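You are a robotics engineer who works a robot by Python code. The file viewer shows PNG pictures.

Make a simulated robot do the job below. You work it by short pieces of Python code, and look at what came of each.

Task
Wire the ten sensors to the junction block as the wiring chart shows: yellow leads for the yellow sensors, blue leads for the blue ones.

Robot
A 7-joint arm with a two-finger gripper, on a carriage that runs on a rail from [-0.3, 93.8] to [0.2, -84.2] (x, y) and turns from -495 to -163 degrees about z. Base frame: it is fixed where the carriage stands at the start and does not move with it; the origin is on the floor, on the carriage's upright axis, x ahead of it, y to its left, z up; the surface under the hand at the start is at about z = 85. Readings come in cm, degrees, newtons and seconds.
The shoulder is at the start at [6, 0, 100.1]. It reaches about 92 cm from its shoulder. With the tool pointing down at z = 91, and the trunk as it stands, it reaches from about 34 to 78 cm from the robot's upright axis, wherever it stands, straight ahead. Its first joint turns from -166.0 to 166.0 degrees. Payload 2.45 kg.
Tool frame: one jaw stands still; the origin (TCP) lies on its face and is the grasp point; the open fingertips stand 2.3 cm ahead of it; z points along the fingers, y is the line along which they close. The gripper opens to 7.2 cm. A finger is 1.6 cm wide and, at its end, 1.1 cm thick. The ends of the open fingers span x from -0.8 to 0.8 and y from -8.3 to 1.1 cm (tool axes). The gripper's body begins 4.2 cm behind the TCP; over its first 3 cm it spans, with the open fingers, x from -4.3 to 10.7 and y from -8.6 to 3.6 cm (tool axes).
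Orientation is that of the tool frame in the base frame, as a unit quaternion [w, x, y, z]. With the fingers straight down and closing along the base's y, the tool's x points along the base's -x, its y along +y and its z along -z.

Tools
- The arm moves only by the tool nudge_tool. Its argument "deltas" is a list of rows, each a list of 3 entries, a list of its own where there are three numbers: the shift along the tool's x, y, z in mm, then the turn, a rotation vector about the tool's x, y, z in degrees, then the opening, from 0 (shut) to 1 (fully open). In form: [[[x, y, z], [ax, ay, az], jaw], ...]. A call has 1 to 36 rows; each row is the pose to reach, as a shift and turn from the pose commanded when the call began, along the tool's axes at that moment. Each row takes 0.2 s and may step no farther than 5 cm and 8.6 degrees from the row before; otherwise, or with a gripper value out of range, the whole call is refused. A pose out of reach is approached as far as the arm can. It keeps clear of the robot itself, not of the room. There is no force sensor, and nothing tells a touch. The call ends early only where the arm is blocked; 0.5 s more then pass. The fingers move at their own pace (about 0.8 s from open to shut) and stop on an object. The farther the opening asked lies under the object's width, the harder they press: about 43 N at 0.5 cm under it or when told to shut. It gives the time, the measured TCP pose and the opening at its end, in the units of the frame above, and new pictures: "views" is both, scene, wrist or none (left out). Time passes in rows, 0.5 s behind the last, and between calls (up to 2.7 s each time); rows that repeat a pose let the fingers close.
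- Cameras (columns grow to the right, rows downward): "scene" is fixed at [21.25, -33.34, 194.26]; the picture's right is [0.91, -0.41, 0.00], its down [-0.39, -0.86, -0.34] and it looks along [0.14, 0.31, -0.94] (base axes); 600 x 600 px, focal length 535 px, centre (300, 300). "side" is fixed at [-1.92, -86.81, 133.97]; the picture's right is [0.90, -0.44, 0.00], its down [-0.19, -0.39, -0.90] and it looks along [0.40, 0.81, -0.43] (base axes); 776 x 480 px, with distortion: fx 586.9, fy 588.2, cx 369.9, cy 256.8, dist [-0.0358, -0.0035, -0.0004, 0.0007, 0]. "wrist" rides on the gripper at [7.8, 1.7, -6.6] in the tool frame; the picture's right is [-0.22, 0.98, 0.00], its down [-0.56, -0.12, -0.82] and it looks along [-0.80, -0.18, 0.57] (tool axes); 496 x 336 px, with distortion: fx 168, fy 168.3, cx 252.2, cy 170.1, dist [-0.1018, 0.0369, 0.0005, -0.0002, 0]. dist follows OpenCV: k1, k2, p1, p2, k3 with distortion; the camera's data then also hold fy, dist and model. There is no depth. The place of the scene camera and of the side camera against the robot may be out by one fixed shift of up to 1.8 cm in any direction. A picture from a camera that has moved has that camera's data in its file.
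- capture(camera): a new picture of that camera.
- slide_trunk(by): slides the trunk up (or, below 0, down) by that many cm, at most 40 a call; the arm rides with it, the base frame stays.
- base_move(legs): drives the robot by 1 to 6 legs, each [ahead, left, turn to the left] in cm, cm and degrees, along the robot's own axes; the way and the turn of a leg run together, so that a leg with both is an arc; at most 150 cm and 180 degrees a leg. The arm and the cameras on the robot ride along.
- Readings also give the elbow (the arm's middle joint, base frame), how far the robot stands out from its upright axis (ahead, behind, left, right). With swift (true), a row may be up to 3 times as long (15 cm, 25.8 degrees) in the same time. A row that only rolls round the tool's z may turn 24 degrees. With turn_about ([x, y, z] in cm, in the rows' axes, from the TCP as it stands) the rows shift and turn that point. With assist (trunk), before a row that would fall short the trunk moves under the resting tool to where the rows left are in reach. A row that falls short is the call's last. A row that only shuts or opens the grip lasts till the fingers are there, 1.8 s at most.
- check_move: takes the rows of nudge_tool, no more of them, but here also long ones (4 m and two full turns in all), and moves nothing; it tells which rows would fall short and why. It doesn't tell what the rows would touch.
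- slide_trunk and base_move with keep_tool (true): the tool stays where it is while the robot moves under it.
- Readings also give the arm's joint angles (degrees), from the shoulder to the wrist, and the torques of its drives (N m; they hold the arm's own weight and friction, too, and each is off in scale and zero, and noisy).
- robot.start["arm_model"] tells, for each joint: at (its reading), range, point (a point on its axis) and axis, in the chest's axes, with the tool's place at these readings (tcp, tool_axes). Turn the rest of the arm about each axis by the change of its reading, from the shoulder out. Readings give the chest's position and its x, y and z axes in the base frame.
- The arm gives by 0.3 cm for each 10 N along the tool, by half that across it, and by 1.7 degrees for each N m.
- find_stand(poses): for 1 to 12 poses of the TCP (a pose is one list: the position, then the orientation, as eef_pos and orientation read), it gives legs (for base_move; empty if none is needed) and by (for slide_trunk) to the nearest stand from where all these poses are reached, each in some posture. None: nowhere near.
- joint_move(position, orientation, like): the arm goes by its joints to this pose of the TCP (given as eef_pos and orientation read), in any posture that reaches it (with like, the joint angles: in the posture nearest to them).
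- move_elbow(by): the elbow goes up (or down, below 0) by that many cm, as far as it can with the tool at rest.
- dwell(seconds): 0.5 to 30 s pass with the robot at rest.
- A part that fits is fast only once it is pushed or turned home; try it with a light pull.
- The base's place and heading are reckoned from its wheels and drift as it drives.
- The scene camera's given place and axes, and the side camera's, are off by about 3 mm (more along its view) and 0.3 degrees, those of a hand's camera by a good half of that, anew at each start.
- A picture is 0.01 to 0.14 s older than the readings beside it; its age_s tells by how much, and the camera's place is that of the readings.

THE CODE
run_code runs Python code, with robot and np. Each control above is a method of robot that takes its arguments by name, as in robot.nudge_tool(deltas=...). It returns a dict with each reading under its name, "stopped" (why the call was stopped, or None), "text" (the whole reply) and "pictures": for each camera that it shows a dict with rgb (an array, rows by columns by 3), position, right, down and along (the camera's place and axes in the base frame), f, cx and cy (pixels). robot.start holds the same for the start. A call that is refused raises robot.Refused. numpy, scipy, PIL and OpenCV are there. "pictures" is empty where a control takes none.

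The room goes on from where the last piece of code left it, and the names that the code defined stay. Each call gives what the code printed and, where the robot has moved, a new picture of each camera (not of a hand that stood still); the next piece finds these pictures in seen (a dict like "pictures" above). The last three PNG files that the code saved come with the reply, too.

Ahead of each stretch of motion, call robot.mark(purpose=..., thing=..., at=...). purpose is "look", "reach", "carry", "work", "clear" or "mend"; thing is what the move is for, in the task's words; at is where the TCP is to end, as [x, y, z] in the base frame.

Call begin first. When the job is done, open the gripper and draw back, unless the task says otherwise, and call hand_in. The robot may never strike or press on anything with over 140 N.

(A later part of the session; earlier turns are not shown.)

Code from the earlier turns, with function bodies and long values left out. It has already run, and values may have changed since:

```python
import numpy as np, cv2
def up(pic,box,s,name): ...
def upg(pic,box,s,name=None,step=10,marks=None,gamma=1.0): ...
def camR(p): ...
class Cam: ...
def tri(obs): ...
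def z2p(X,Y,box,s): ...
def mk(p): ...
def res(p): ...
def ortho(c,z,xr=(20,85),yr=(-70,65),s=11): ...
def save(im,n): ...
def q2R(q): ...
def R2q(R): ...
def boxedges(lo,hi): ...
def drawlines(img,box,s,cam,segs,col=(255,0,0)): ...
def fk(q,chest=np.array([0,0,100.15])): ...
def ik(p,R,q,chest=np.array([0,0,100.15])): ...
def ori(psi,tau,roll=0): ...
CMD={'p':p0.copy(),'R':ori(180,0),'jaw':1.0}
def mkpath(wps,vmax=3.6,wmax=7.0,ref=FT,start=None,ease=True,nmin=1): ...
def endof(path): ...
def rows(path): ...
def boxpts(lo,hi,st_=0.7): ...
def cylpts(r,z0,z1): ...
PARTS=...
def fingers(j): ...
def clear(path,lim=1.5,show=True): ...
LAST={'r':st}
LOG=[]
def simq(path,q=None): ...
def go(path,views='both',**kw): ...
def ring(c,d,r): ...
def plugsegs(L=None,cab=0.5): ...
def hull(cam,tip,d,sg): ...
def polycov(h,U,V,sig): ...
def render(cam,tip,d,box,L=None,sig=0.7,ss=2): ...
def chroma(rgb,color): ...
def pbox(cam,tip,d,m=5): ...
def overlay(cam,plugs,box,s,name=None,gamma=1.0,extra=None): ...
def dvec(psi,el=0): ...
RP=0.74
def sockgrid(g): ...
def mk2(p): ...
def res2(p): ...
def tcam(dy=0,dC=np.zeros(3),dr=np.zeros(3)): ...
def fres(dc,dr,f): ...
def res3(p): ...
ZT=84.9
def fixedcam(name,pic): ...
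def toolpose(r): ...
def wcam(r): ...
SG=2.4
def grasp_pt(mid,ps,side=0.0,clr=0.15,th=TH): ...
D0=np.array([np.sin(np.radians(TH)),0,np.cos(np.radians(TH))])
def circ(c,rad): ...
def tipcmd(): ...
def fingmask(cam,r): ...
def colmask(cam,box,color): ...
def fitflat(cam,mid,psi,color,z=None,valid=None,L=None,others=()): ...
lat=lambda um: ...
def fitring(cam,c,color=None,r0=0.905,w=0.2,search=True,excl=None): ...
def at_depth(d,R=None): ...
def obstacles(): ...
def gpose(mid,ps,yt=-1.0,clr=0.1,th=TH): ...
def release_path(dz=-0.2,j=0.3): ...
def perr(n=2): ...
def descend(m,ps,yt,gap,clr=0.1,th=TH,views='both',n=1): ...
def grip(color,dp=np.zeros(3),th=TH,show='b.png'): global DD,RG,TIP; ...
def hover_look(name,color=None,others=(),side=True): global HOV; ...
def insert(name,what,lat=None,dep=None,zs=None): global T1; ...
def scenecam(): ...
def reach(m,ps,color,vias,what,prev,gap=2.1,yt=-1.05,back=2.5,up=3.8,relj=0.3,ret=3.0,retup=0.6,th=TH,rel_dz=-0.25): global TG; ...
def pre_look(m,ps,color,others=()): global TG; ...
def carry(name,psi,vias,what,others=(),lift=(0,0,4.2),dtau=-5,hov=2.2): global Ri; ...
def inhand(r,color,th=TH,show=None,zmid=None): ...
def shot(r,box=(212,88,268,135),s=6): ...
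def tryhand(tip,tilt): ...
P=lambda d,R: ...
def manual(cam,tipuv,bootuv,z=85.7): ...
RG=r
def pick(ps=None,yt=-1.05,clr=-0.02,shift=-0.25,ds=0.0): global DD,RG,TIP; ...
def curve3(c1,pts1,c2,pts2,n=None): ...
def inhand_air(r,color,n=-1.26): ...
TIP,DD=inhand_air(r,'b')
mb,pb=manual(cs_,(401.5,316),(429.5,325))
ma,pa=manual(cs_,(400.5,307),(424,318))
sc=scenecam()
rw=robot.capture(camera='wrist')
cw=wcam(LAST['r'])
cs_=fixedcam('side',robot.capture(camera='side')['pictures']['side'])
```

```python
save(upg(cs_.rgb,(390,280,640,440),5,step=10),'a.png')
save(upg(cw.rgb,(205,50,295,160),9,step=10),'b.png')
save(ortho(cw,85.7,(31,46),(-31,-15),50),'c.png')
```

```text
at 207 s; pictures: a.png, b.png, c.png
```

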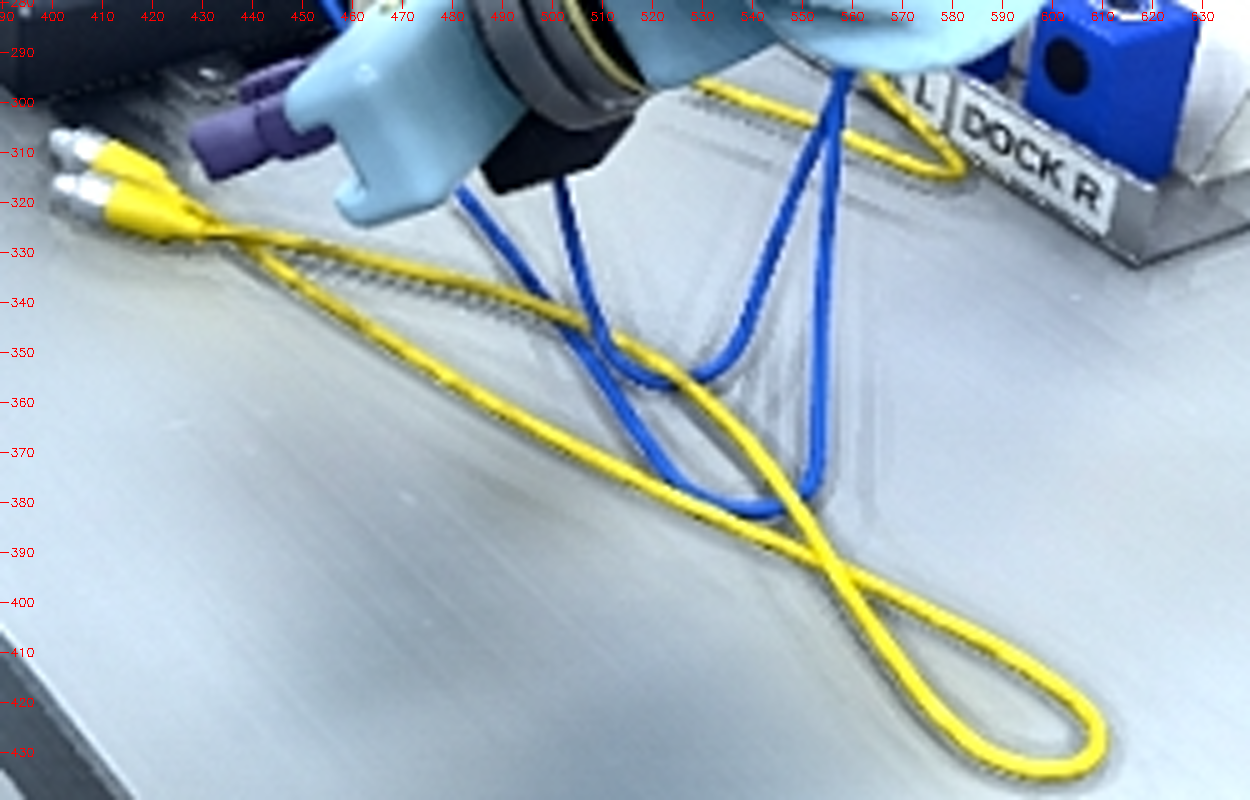

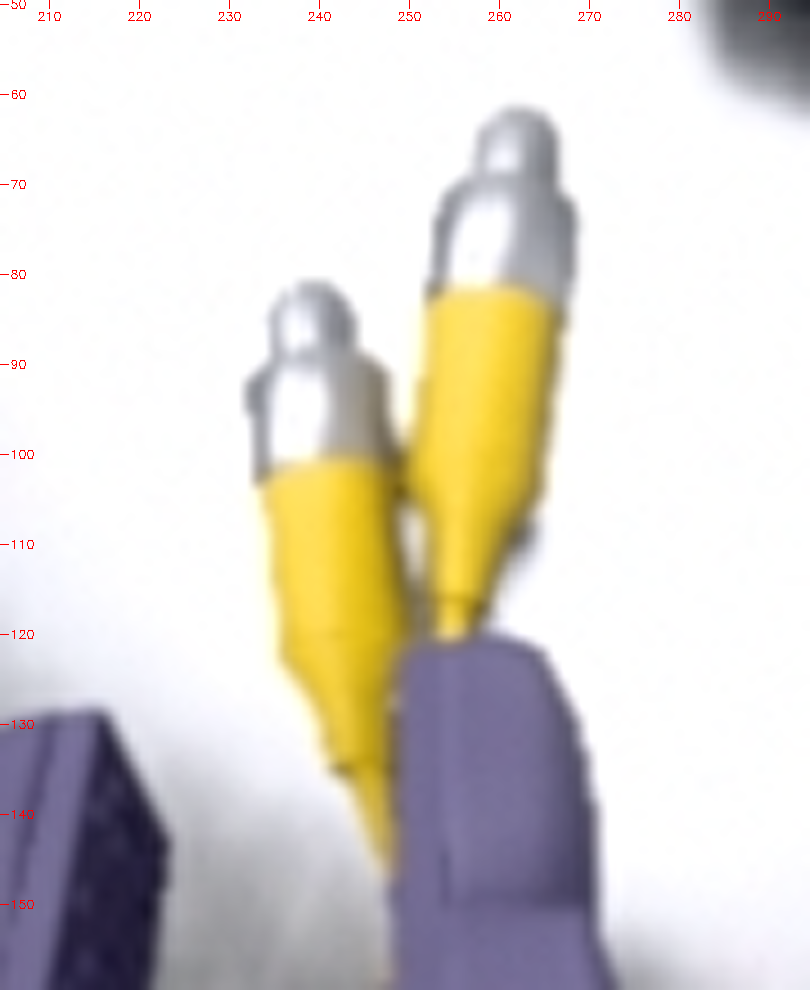

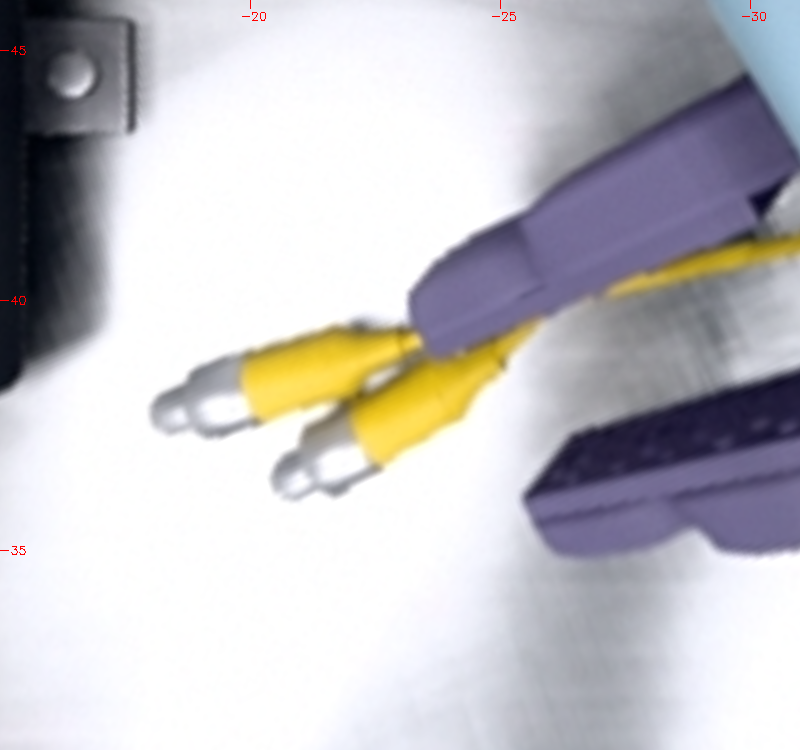

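```python
def psitau(R):
    y=R[:,1];h=np.cross([0,0,1.],y);ps=np.degrees(np.arctan2(h[1],h[0]))%360;return round(ps),round(np.degrees(np.arctan2(R[:,2]@dvec(ps),-R[2,2])))
for l in LOG[-34:]:
    r=l['r'];print(r['clock'],np.round(l['cmd']['p'],1),psitau(l['cmd']['R']),round(l['cmd']['jaw'],2),np.round(r['joint angles']),np.round(r['elbow'],0) if 'elbow' in r else '')
print(SG,ZT,RP,LAST['r'].keys())
print({k:(v.min(0).round(1),v.max(0).round(1)) for k,v in PARTS.items()})
print([ (j['range']) for j in robot.start['arm_model']['joints']] if 'joints' in robot.start['arm_model'] else robot.start['arm_model'])
```

```text
127.1 [64.6 -5.4 94.8] (175, -35) 0.3 [-130.  -37. -111.   98.  -77.   50.   36.] [ 25. -17. 118.]
132.4 [ 36.7 -28.6  90.8] (68, 55) 0.3 [ -82.  -41. -122.  104.   -8.   87.   38.] [  5. -28. 115.]
134.9 [ 40.  -26.5  87.1] (68, 55) 0.3 [ -88.  -44. -124.  106.   -4.   78.   40.] [  8. -30. 114.]
136.1 [ 39.6 -26.9  87.1] (68, 55) 0 [ -88.  -44. -124.  106.   -5.   79.   40.] [  8. -30. 114.]
141.4 [46.3 -7.  95.4] (178, -35) 0.0 [-78. -17. -77. 129. -49.  28.  25.] [  7. -12. 125.]
147.0 [ 38.6 -29.2  90.8] (44, 55) 0.32 [ -75.  -38. -118.  112.   12.   62.   54.] [  3. -26. 117.]
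149.2 [ 40.1 -27.3  86.9] (42, 55) 0 [ -78.  -41. -119.  117.   16.   52.   54.] [  4. -28. 116.]
150.5 [ 40.4 -27.   89.9] (42, 55) 0.0 [ -78.  -37. -118.  116.   17.   56.   54.] [  4. -26. 118.]
156.1 [46.6 -6.9 95.2] (170, -35) 0.0 [-79. -12. -79. 129. -50.  27.  35.] [  8.  -9. 126.]
158.1 [46.5 -6.9 92.6] (170, -35) 0.0 [-88. -10. -91. 132. -49.  20.  39.] [  9.  -7. 126.]
159.1 [46.5 -6.9 91.4] (170, -35) 0 [-94.  -8. -98. 133. -51.  17.  41.] [ 10.  -6. 126.]
159.9 [46.5 -6.9 92.3] (170, -35) 0 [-91.  -9. -94. 133. -50.  18.  39.] [ 10.  -7. 126.]
160.7 [46.6 -6.6 92.1] (170, -35) 0.3 [-93.  -9. -95. 133. -50.  18.  40.] [ 10.  -6. 126.]
165.8 [ 27.5 -32.7  90.8] (75, 55) 0.3 [ -70.  -46. -115.  102.  -27.  104.   28.] [ -1. -30. 113.]
168.0 [ 28.1 -30.3  87. ] (76, 55) 0 [ -71.  -48. -117.  108.  -24.   95.   30.] [ -1. -30. 112.]
172.9 [ 40.6 -11.4  95.2] (170, -35) 0.0 [-57. -22. -61. 136. -57.  30.  32.] [  1. -13. 124.]
174.2 [ 40.5 -11.5  92.5] (170, -35) 0.0 [-57. -18. -66. 139. -57.  22.  36.] [  3. -11. 125.]
175.4 [ 40.5 -11.5  91.3] (170, -35) 0 [-57. -16. -67. 140. -57.  19.  38.] [  4. -10. 126.]
176.0 [ 40.5 -11.5  92.2] (170, -35) 0 [-58. -17. -68. 139. -56.  21.  36.] [  3. -11. 126.]
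177.0 [ 40.6 -11.2  92. ] (170, -35) 0.3 [-57. -16. -67. 140. -56.  19.  38.] [  3. -10. 125.]
181.6 [ 32.  -26.3  90.2] (95, 55) 0.3 [ -83.  -44. -118.  104.  -30.  108.   19.] [  6. -30. 114.]
184.4 [ 30.5 -29.   87. ] (96, 55) 0.3 [ -83.  -48. -120.  102.  -35.  110.   16.] [  5. -32. 112.]
186.3 [ 30.9 -28.5  87. ] (120, 55) 0.3 [ -90.  -52. -118.   99.  -57.  128.   -2.] [ 10. -33. 110.]
187.8 [ 30.9 -28.2  87.1] (132, 45) 0.3 [ -91.  -48. -115.  102.  -64.  124.   -7.] [ 10. -31. 112.]
189.6 [ 35.2 -32.4  89.5] (135, 45) 0.3 [ -99.  -50. -120.   87.  -76.  140.  -23.] [ 15. -31. 111.]
192.1 [ 31.  -28.3  87. ] (136, 55) 0.3 [ -96.  -51. -120.   99.  -71.  138.  -19.] [ 13. -32. 110.]
193.0 [ 30.9 -28.5  87. ] (136, 55) 0 [ -96.  -50. -120.   98.  -72.  139.  -20.] [ 12. -32. 110.]
194.8 [ 36.9 -32.8  89.6] (136, 51) 0.0 [-106.  -51. -127.   80.  -84.  154.  -38.] [ 18. -31. 110.]
198.6 [ 64.7 -19.3  97.8] (172, -35) 0.0 [-116.  -52.  -93.   88.  -90.   69.   17.] [ 23. -27. 111.]
199.9 [ 64.7 -19.2  95.2] (172, -35) 0.0 [-115.  -53.  -95.   92.  -92.   66.   21.] [ 23. -28. 111.]
200.8 [ 64.7 -19.2  94. ] (172, -35) 0 [-115.  -53.  -95.   93.  -94.   64.   23.] [ 23. -28. 110.]
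201.5 [ 64.7 -19.2  94.9] (172, -35) 0 [-115.  -53.  -95.   92.  -92.   66.   22.] [ 23. -28. 110.]
202.3 [ 64.8 -18.9  94.7] (172, -35) 0.3 [-116.  -53.  -95.   92.  -92.   66.   22.] [ 24. -28. 110.]
206.5 [ 41.4 -26.4  91. ] (121, 55) 0.3 [-105.  -55. -116.   83.  -61.  140.   -2.] [ 18. -32. 108.]
2.4 84.9 0.74 dict_keys(['stopped', 'text', 'clock', 'eef_pos', 'orientation', 'finger_gap', 'joint angles', 'joint torques', 'elbow', "joints allow a turn about the tool's z of", 'trunk travel left (down, up)', 'robot x, y, heading', 'stands out', 'chest position', 'chest axes', 'pictures'])
{'body': (array([-2.1, -8.6, -7.8]), array([ 2.1,  2.6, -4.2])), 'conn': (array([-4.3, -1.5, -8.6]), array([-2. ,  1.5, -6.8])), 'flange': (array([ -3.7,  -3.7, -14. ]), array([ 3.7,  3.7, -8. ])), 'cam': (array([ 6.7,  0.1, -9.4]), array([11.3,  3.8, -5.4])), 'wrist': (array([ -5.7,  -5.7, -24. ]), array([  5.7,   5.8, -12.5]))}
{'at': [4.3, 8.62, -6.57, 104.92, -21.19, 78.6, -33.49], 'range': [[-164.0, 164.0], [-84.0, 118.0], [-147.0, 147.0], [2.0, 147.0], [-164.0, 164.0], [-164.0, 164.0], [-172.0, 172.0]], 'point': [[6.0, 0.0, -16.84], [6.0, 0.0, 0.0], [7.82, -0.14, 12.04], [15.78, -1.17, 39.56], [26.62, -3.25, 38.94], [46.45, -7.19, 30.16], [46.45, -7.19, 23.16]], 'axis': [[0.0, 0.0, -1.0], [0.075, 0.9972, 0.0], [0.1494, -0.0112, 0.9887], [0.1874, 0.9821, -0.0172], [0.8997, -0.1787, -0.3983], [0.4779, 0.7221, -0.5002], [0.0, -0.0001, -1.0]], 'slides': [False, False, False, False, False, False, False], 'tcp': [46.45, -7.19, 12.0], 'tool_axes': [[-1.0, 0.0, 0.0], [0.0, 1.0, -0.0001], [0.0, -0.0001, -1.0]]}
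at 207 s; pictures: none, as the robot has not moved
```

```python
m,ps,_=TG;J=CMD['jaw'];e=perr(1)
g,Rg=gpose(m,ps,-0.88,1.12);g=g-0.55*dvec(ps)-e;y=Rg[:,1]
a=mkpath([(g+np.array([0,0,1.2])-0.3*dvec(ps),Rg,J),(g,Rg,J)],vmax=2.0)
e0=endof(a)
a+=mkpath([(g-1.45*y,Rg,J)],vmax=0.6,start=e0)
clear(a,0.6)
robot.mark(purpose='reach',thing='yellow lead for END (port 3 end)',at=[float(v) for v in a[-1][0]-np.array([0,0,1.1])])
r=go(a);cw=wcam(r);save(upg(cw.rgb,(195,70,305,200),7,step=10),'b.png')
pre_look(m-1.1*y,ps,'y')
```

```text
rows 8 near: {}
t 208.4 pos [ 38.44 -24.93  88.12] err [-0.006  0.067 -0.008] rot [ 0.02 -0.   -0.01] gap 2.11 q [-100.5, -54.5, -115.6, 92.1, -55.4, 129.3, 4.5] tq [0.04, 20.15, 5.09, -3.8, 0.47, 0.69, 0.43] chest 86.09 
plug [ 36.785 -23.902  85.7  ] 135.2 e 0.03 moved [-0.024 -0.337]
at 208 s; pictures: scene, wrist, side, b.png, a.png
```

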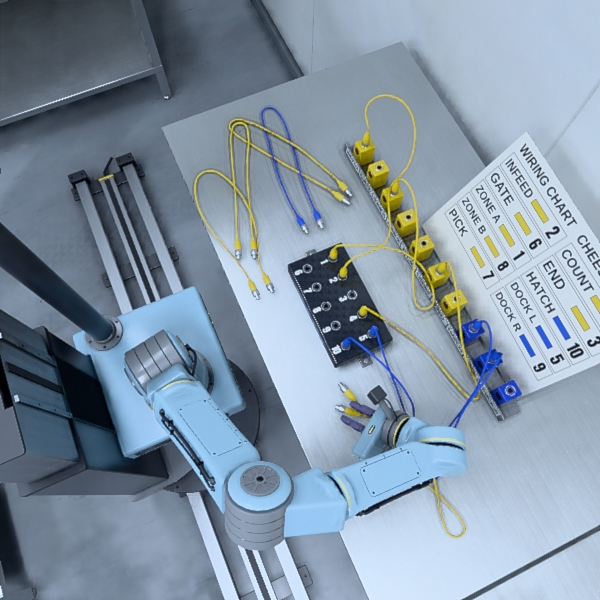

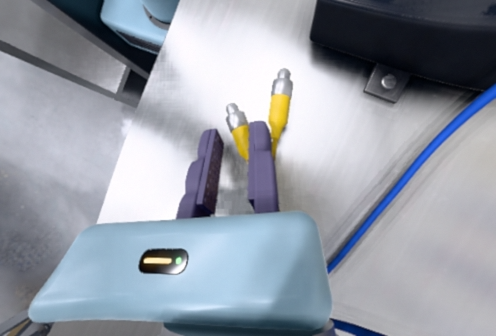

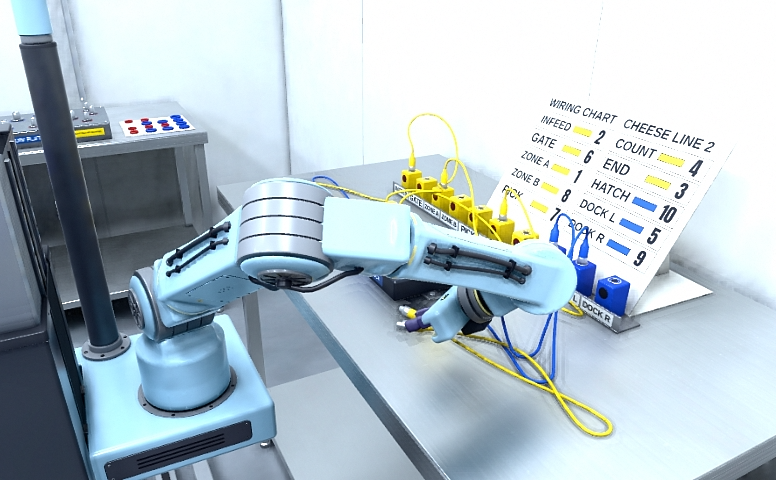

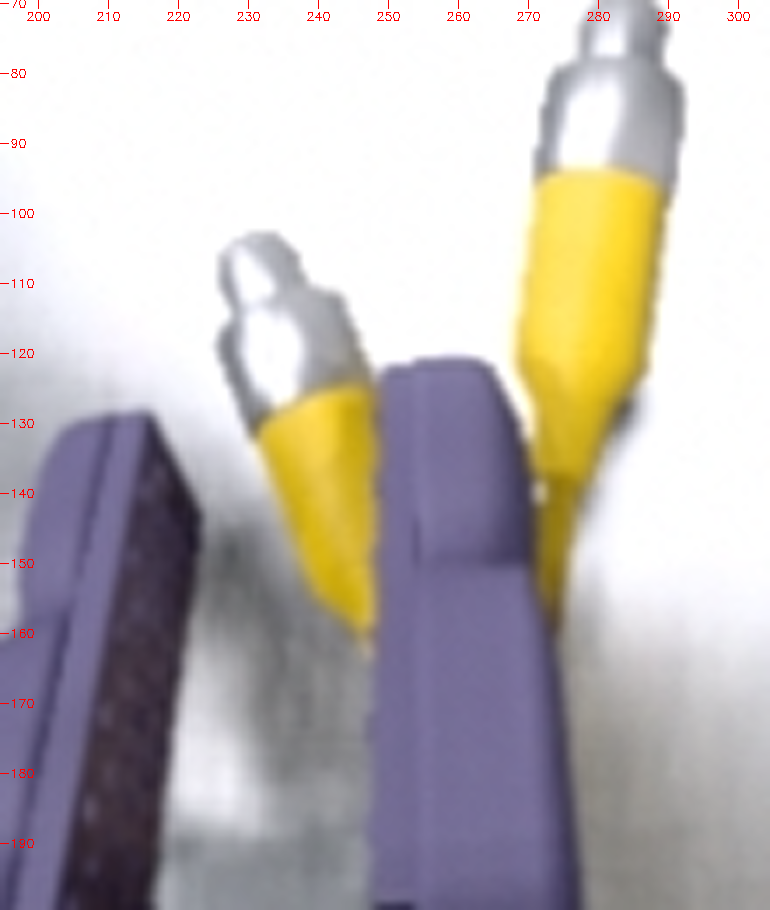

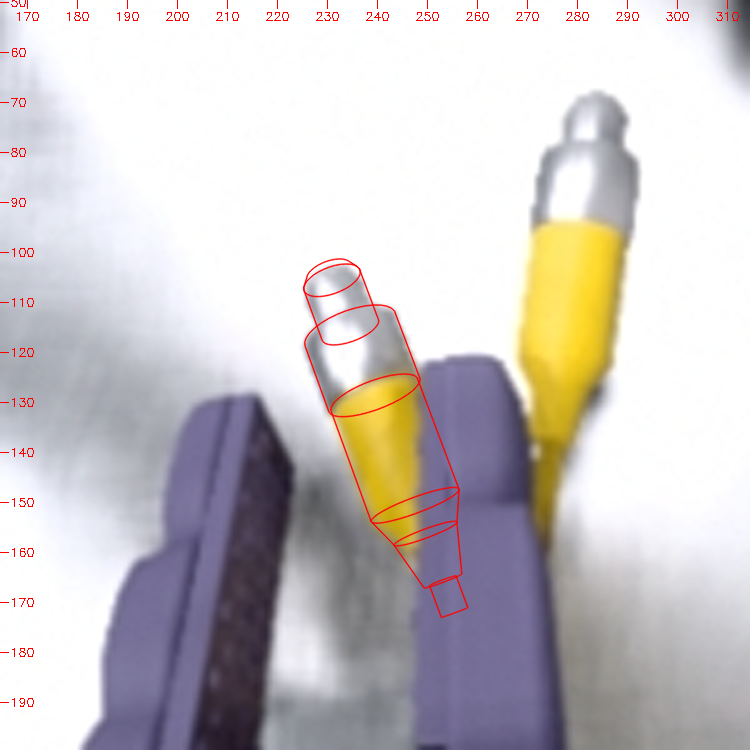

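```python
def pick2(ps=None,yt=-0.95,clr=0.04,shift=-0.15,ds=0.0,via=None):
    global TIP,DD,RG
    m,ps1,color=TG;ps=ps1 if ps is None else ps;J=CMD['jaw']
    g,Rg=gpose(m,ps,yt,clr);g=g-perr(2)-ds*dvec(ps)
    a=mkpath(([(g+np.array(via),Rg,J)] if via is not None else [])+[(g+np.array([0,0,0.15]),Rg,J)],vmax=1.5);o=clear(a,0.5)
    assert all(v[0]>-0.1 for v in o.values())
    pc=a[-1][0]+shift*Rg[:,1]-np.array([0,0,0.15])
    r=go(a+[(pc+np.array([0,0,0.1]),Rg,J),(pc,Rg,J*0.8),(pc,Rg,0),(pc,Rg,0)],views='wrist');RG=r
    TIP,DD=inhand(r,color,show='b.png');print('TIP',TIP)
    assert 1.25<r['finger_gap']<1.47 and 1.1<(TIP-2.8*DD)@D0<2.2
pick2(ps=133,yt=-0.92,via=(0,0,0.8))
```

```text
rows 4 near: {('fing', 'table'): (0.27, 3)}
t 210.7 pos [ 38.44 -24.45  87.13] err [0.014 0.054 0.139] rot [0.18 0.23 0.2 ] gap 1.28 q [-104.1, -55.7, -116.0, 92.1, -65.7, 136.7, -6.1] tq [-0.06, 19.37, 5.49, -2.98, 0.5, -0.03, 0.46] chest 86.1 
in hand mid [-0.345 -0.705  1.939] dir [ 0.57  -0.004  0.822] e 0.03 tcp z 87.1 n -1.39 axial 1.39
TIP [ 1.251 -0.71   4.239]
at 211 s; pictures: scene, wrist, side, b.png
```

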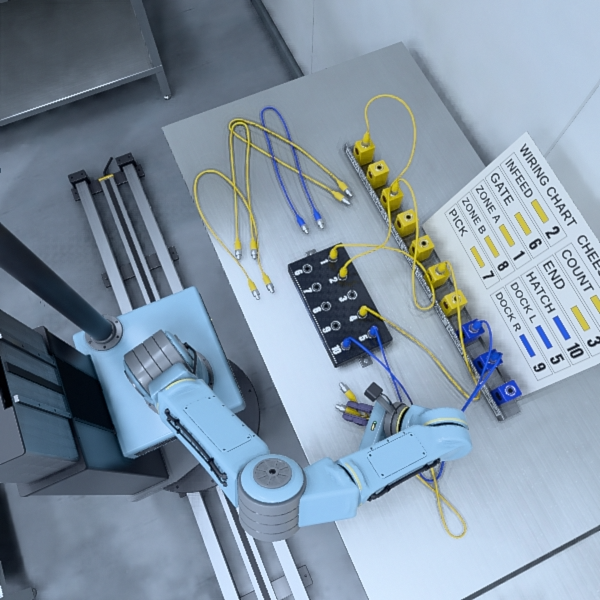

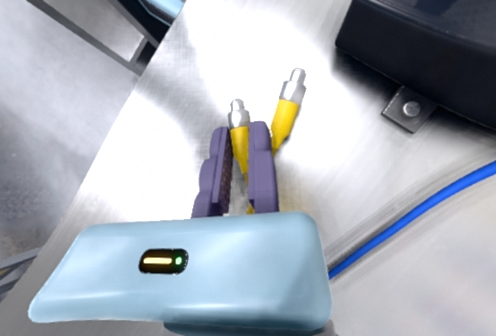

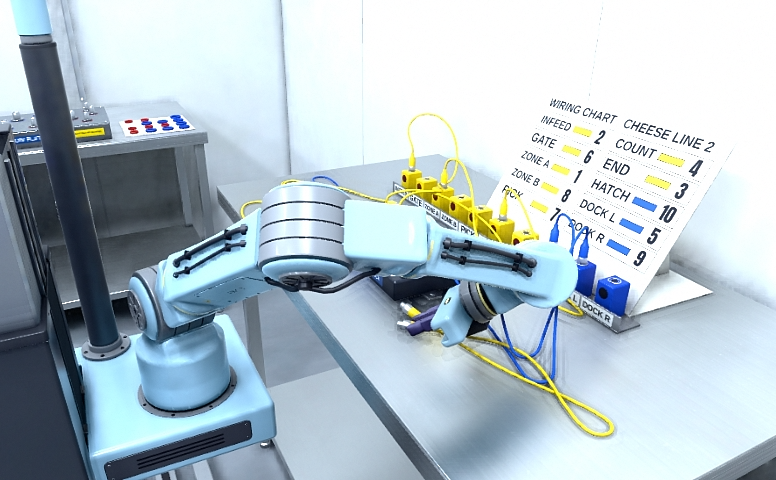

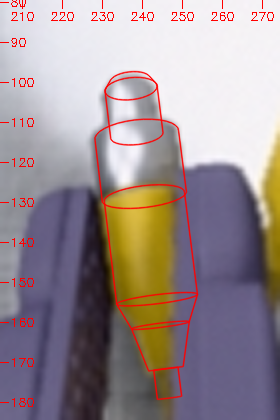

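```python
for l in LOG:
    r=l['r']
    if l['cmd']['jaw']==0 and l['cmd']['p'][2]<87.6: print(r['clock'],np.round(l['cmd']['p'],2),np.round(r['eef_pos'],2),toolpose(r)[0][2].round(2),r['finger_gap'],psitau(l['cmd']['R']),r['joint torques'])
cw=wcam(LAST['r']);save(upg(cw.rgb,(200,80,300,220),7,step=10,gamma=0.7),'a.png')
cs_=fixedcam('side',robot.capture(camera='side')['pictures']['side']);save(upg(cs_.rgb,(390,295,470,355),12,step=10),'b.png')
```

```text
8.5 [ 52.79 -29.03  87.02] [ 52.89 -28.98  86.96] 87.02 1.33 (95, 55) [0.26, -23.96, -2.58, -6.8, 0.33, 0.51, 0.45]
27.8 [ 47.63 -26.56  86.95] [ 47.65 -26.63  87.12] 87.04 1.33 (89, 55) [-1.15, -19.39, -3.72, -4.7, 0.3, 0.21, 0.41]
45.3 [52.77 13.98 86.94] [52.83 14.17 87.08] 87.11 1.34 (254, 55) [-0.27, -18.23, -2.97, -4.68, -0.23, -0.51, 0.52]
70.3 [53.36 11.38 87.16] [53.45 11.48 87.08] 87.08 1.33 (265, 55) [0.46, -20.01, -4.09, -5.27, -0.72, -0.16, 0.44]
85.7 [ 59.06 -25.23  87.2 ] [ 59.25 -25.2   87.13] 87.09 1.32 (73, 55) [0.28, -23.28, -4.94, -5.58, 0.52, 0.67, 0.43]
100.5 [ 50.87 -25.    87.13] [ 50.89 -24.99  87.07] 87.02 1.33 (87, 55) [0.06, -22.18, -4.35, -5.54, 0.26, 0.4, 0.47]
117.0 [ 44.1  -22.33  87.16] [ 44.22 -22.19  87.  ] 86.95 1.33 (90, 55) [-0.08, 19.5, 5.06, -3.51, 0.84, 0.46, 0.5]
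136.1 [ 39.65 -26.92  87.13] [ 39.72 -26.92  87.07] 87.08 1.33 (68, 55) [0.18, 18.04, 4.23, -4.27, 0.8, 0.38, 0.41]
149.2 [ 40.1  -27.33  86.9 ] [ 40.06 -27.15  87.02] 86.97 1.33 (42, 55) [-0.68, 13.95, 2.62, -1.47, -0.02, -0.11, 0.38]
168.0 [ 28.1  -30.29  86.95] [ 28.18 -30.2   86.97] 86.99 1.31 (76, 55) [0.29, 16.61, 3.41, -2.67, 0.26, -0.05, 0.47]
193.0 [ 30.87 -28.46  86.98] [ 30.9  -28.26  86.99] 87.06 1.3 (136, 55) [-0.2, 18.39, 3.61, -3.35, 0.14, -0.07, 0.44]
210.7 [ 38.43 -24.5   86.99] [ 38.44 -24.45  87.13] 87.1 1.28 (133, 55) [-0.06, 19.37, 5.49, -2.98, 0.5, -0.03, 0.46]
at 211 s; pictures: a.png, b.png
```

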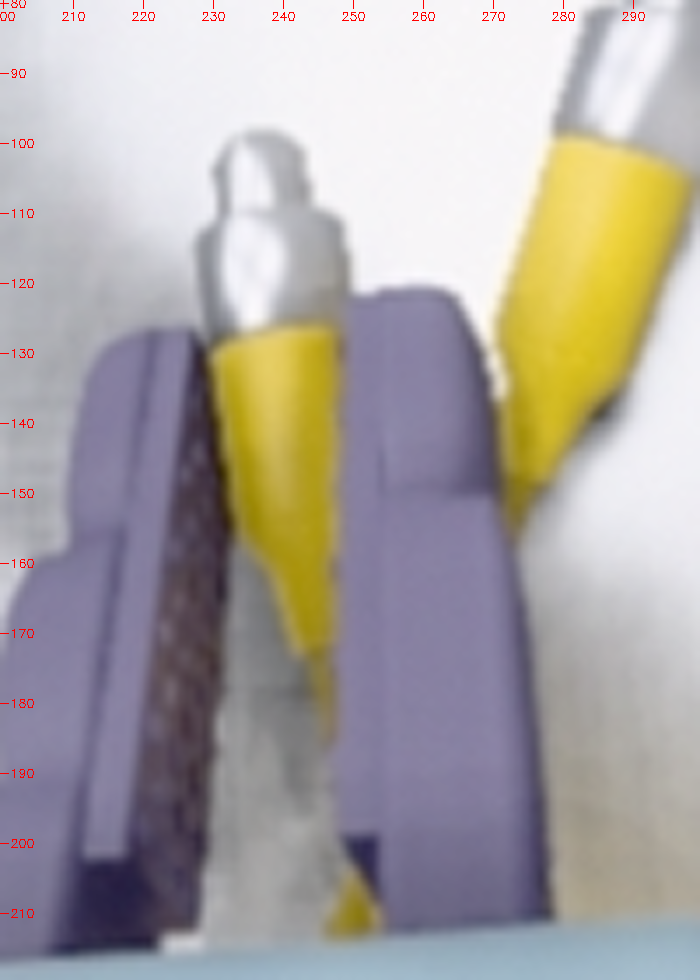

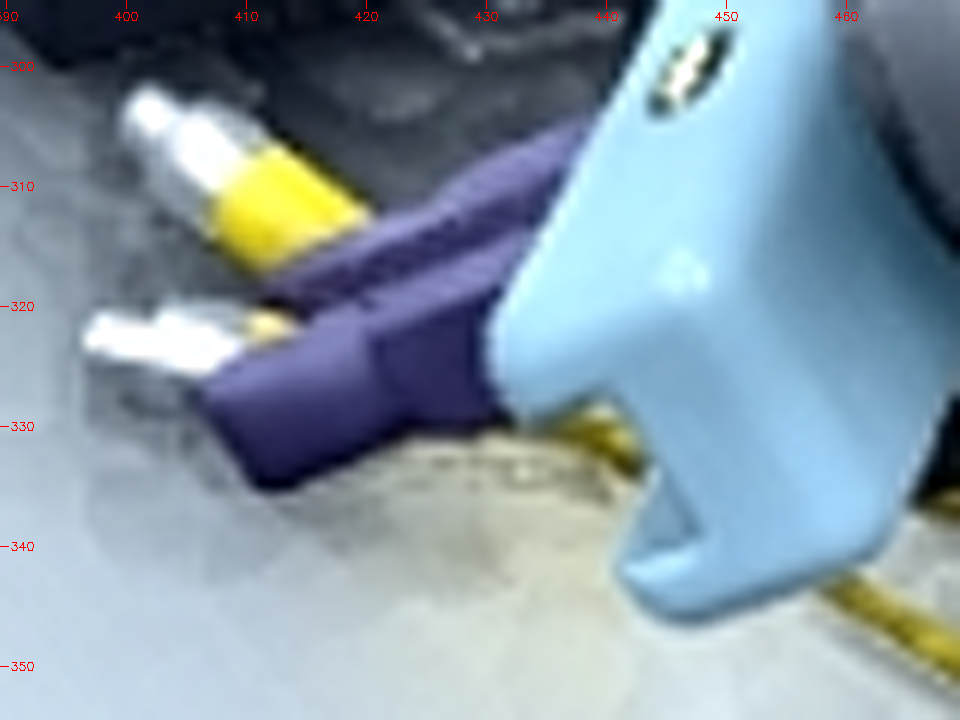

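```python
carry('3',174,[((36.0,-16.5,94.5),ori(146,18)),((41.5,-6.5,96.5),ori(166,-22))],'yellow lead for END (port 3 end)',others=('8',))
```

```text
rows 18 near: {('fing', 'table'): (0.97, 0)}
every row is in reach [-88. -20. -76. 130. -68.  36.  50.]
t 214.8 pos [46.4  -2.14 94.91] err [-0.03   0.148 -0.159] rot [-0.06  0.16 -0.27] gap 1.32 q [-88.4, -19.3, -75.7, 130.2, -68.1, 36.7, 50.0] tq [0.08, 4.32, 1.98, -7.47, -0.31, -0.6, 0.22] chest 86.06 
  3 [47.712 -3.044 88.7  ] d [-0.008  0.046] r 0.908 e 17.6
  8 [41.714 -3.097 88.7  ] d [-0.006 -0.007] r 0.846 e 23.8
tip [47.681 -3.046 90.84 ] socket-tip [ 0.031  0.002 -2.14 ] lat 0.014 depth 0.031
at 216 s; pictures: scene, wrist, side, a.png
```

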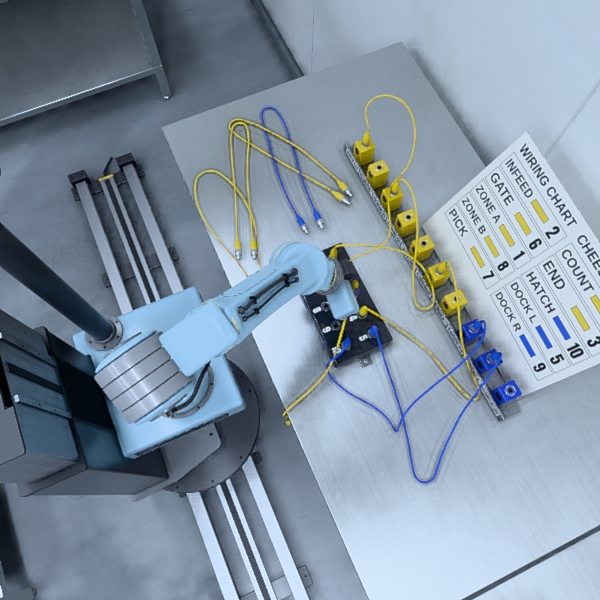

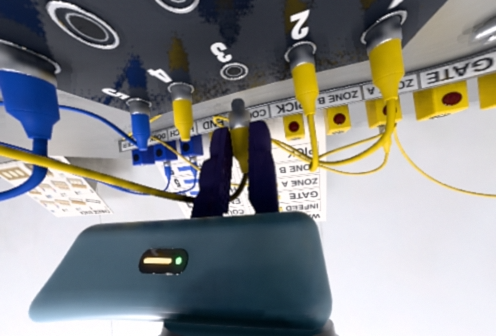

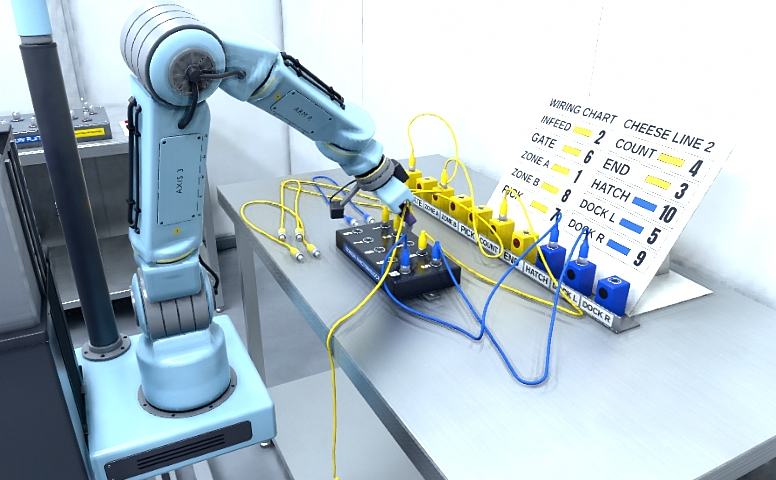

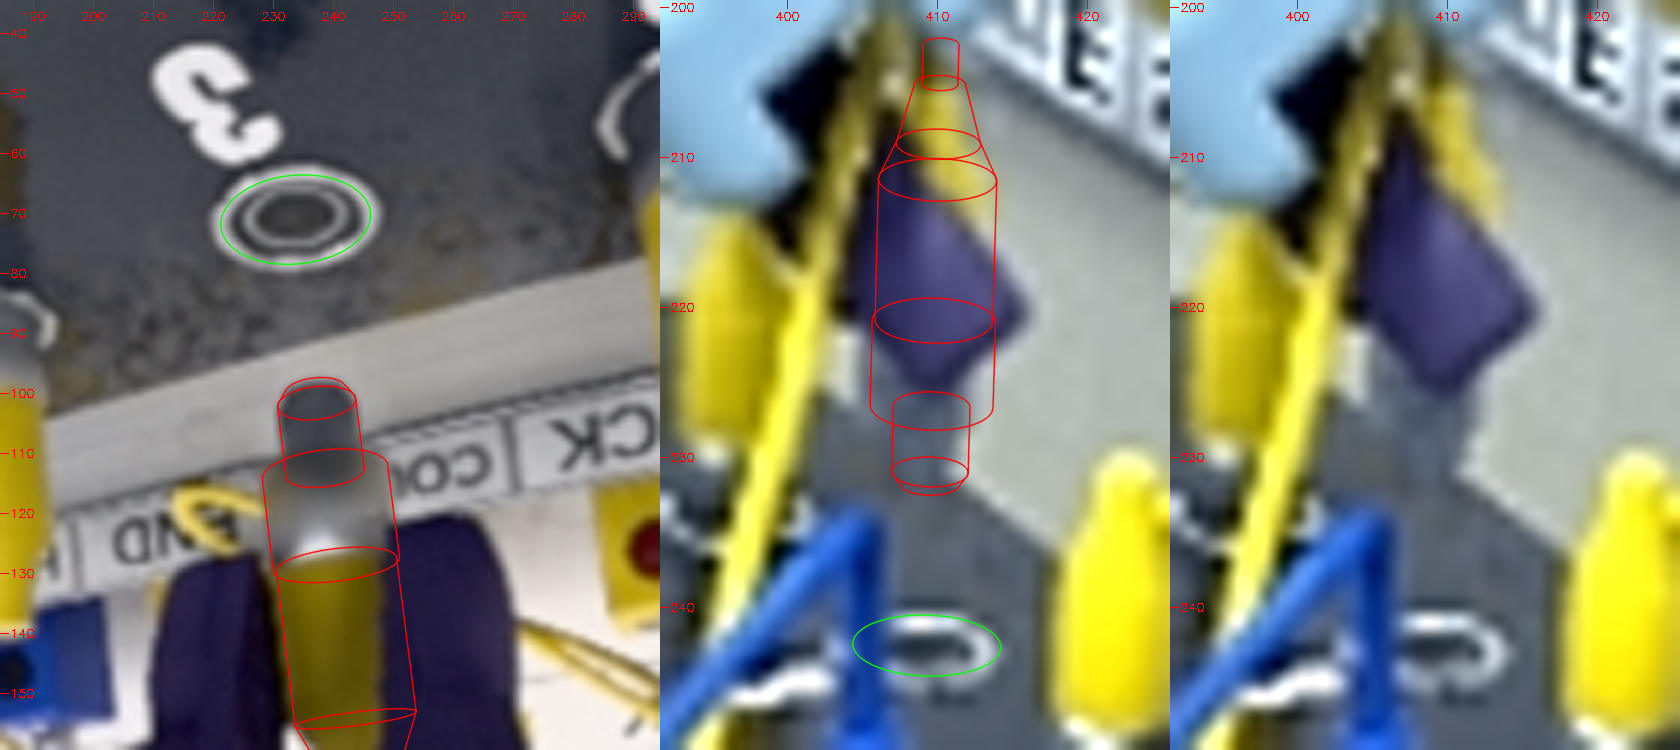

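```python
insert('3','yellow lead for END (port 3 end)')
cs_=fixedcam('side',robot.capture(camera='side')['pictures']['side']);save(upg(cs_.rgb,(290,190,520,480),4,step=10),'b.png')
sc=scenecam();save(upg(sc.rgb,(250,280,420,460),6,step=10),'c.png')
```

```text
corr lat 0.01 dep 0.03 dz -2.14
t 221.2 pos [46.54 -2.19 92.47] err [0.078 0.088 0.091] rot [-0.13 -0.08  0.31] gap 1.32 q [-94.0, -16.6, -84.4, 133.3, -71.5, 29.3, 57.2] tq [-0.04, 5.25, 0.78, -4.1, -0.16, -0.46, 0.3] chest 86.11 
depth 0.38
t 222.7 pos [46.35 -2.09 91.97] err [-0.112  0.188  0.791] rot [-0.66 -0.42  0.03] gap 1.32 q [-96.3, -14.8, -87.9, 134.1, -73.0, 26.4, 60.4] tq [-1.24, 3.11, -1.24, 4.79, 0.86, -0.01, 0.37] chest 86.25 
depth 0.92
t 223.8 pos [46.4  -2.12 92.  ] err [-0.062  0.158 -0.129] rot [-0.16  0.28  0.06] gap 1.32 q [-95.6, -16.0, -86.5, 133.6, -71.7, 28.2, 58.1] tq [-1.05, 5.25, 2.35, -8.05, -0.44, -1.12, 0.29] chest 86.16 
depth 0.96
at 226 s; pictures: scene, wrist, side, a.png, b.png, c.png
```

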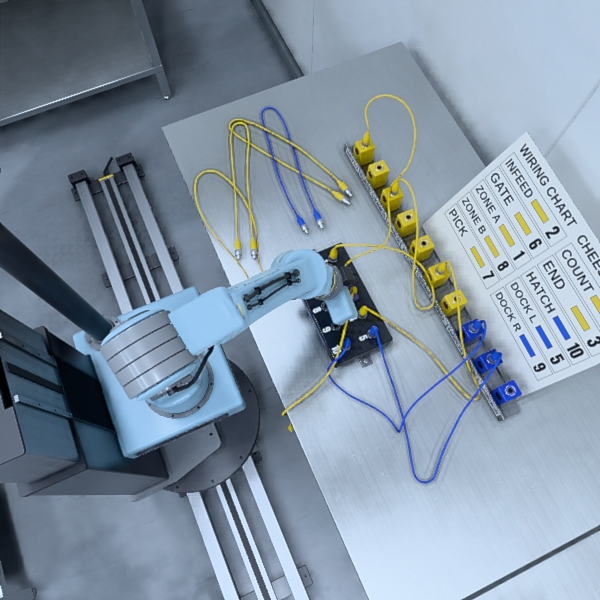

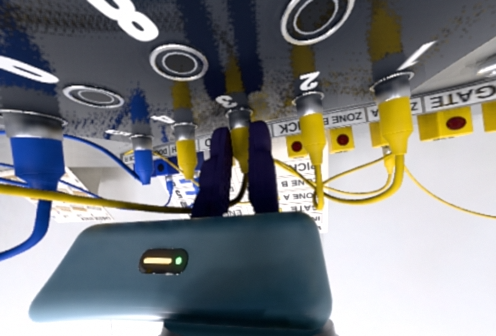

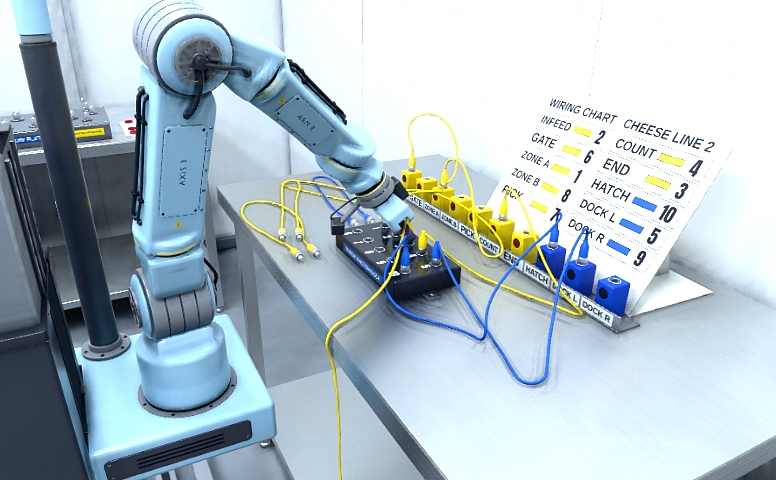

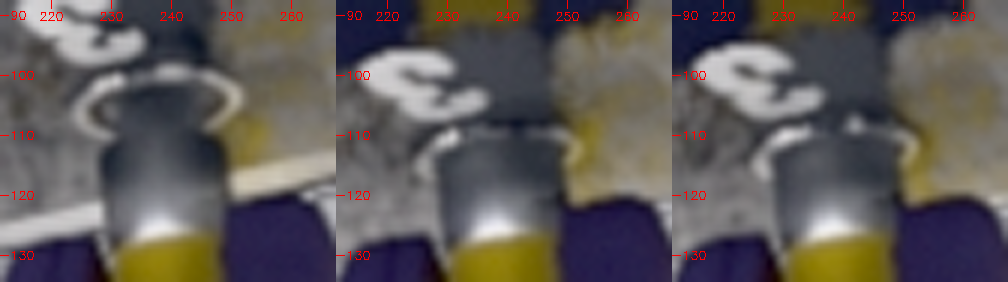

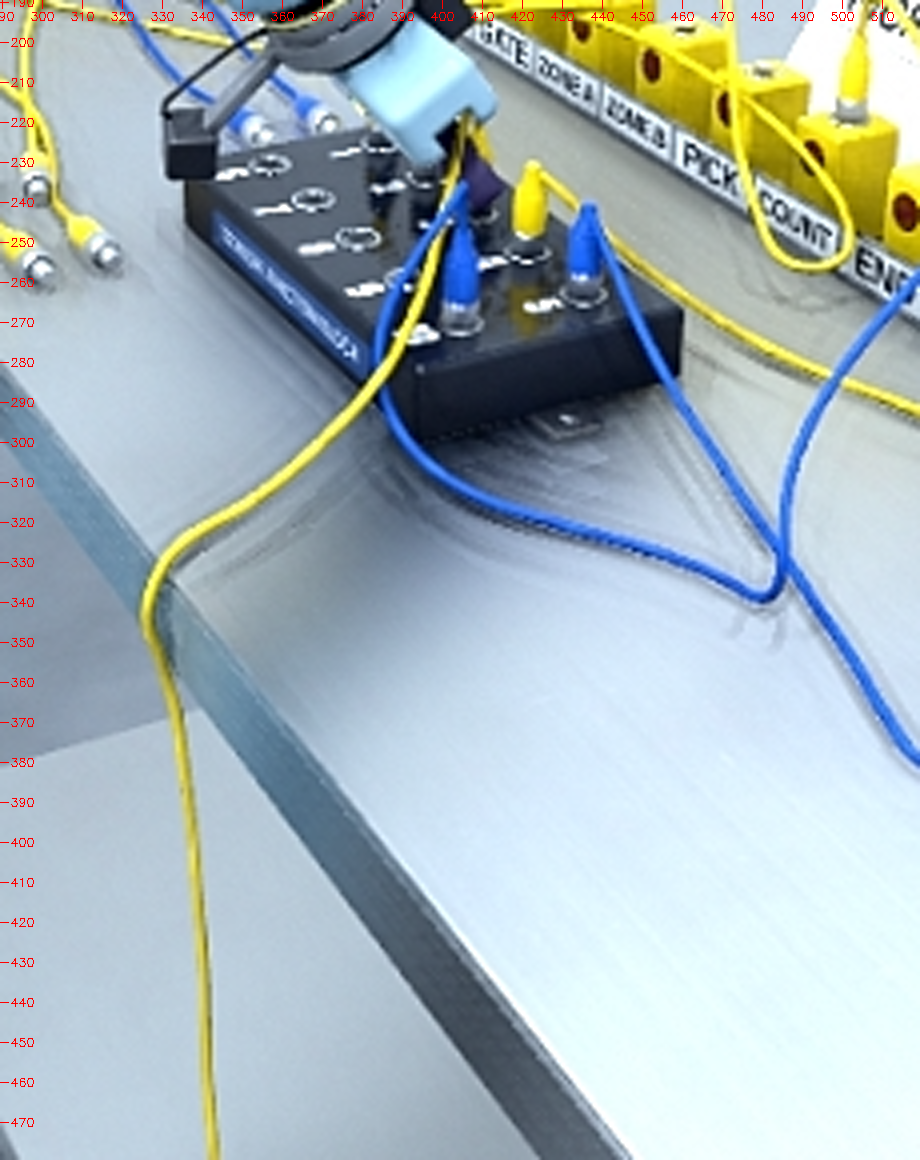

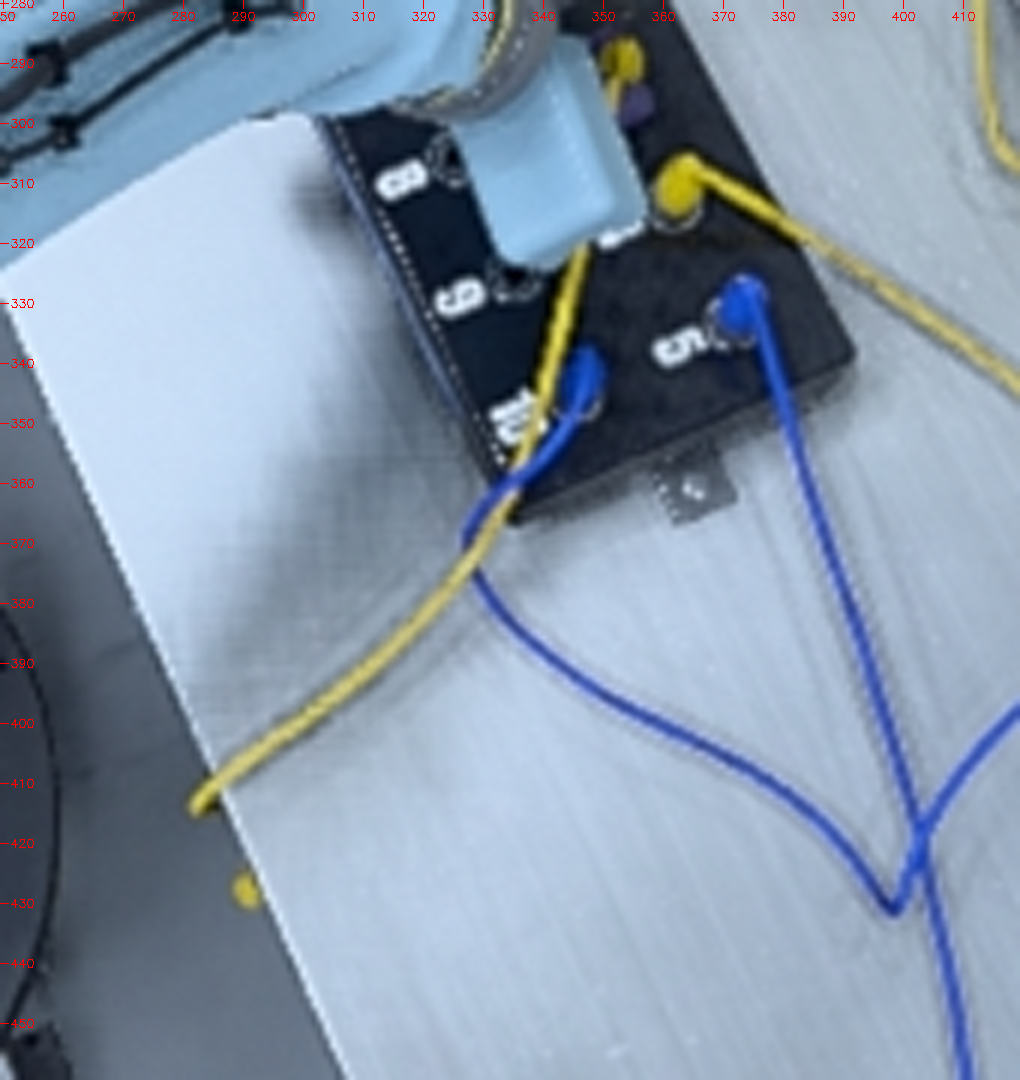

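```python
ims=[];SC=[];SD=[]
for k in range(5):
    a_=robot.capture(camera='scene');b_=robot.capture(camera='side');SC.append(a_['pictures']['scene']);SD.append(b_['pictures']['side']);print(a_['taken'],b_['taken'],a_['text'][:100])
save(np.hstack([upg(p['rgb'],(270,400,305,445),9,gamma=0.8) for p in SC]),'a.png')
save(np.hstack([upg(p['rgb'],(310,320,370,480),5) for p in SD]),'b.png')
print(LAST['r']['trunk travel left (down, up)'],LAST['r']['stands out'],LAST['r']['robot x, y, heading'])
```

```text
taken
  taken
  taken
  taken
  taken
[-34.4, 24.6] [48.5, 22.8, 114.9, 105.2] [0.17, -0.1, -0.1]
at 226 s; pictures: a.png, b.png
```

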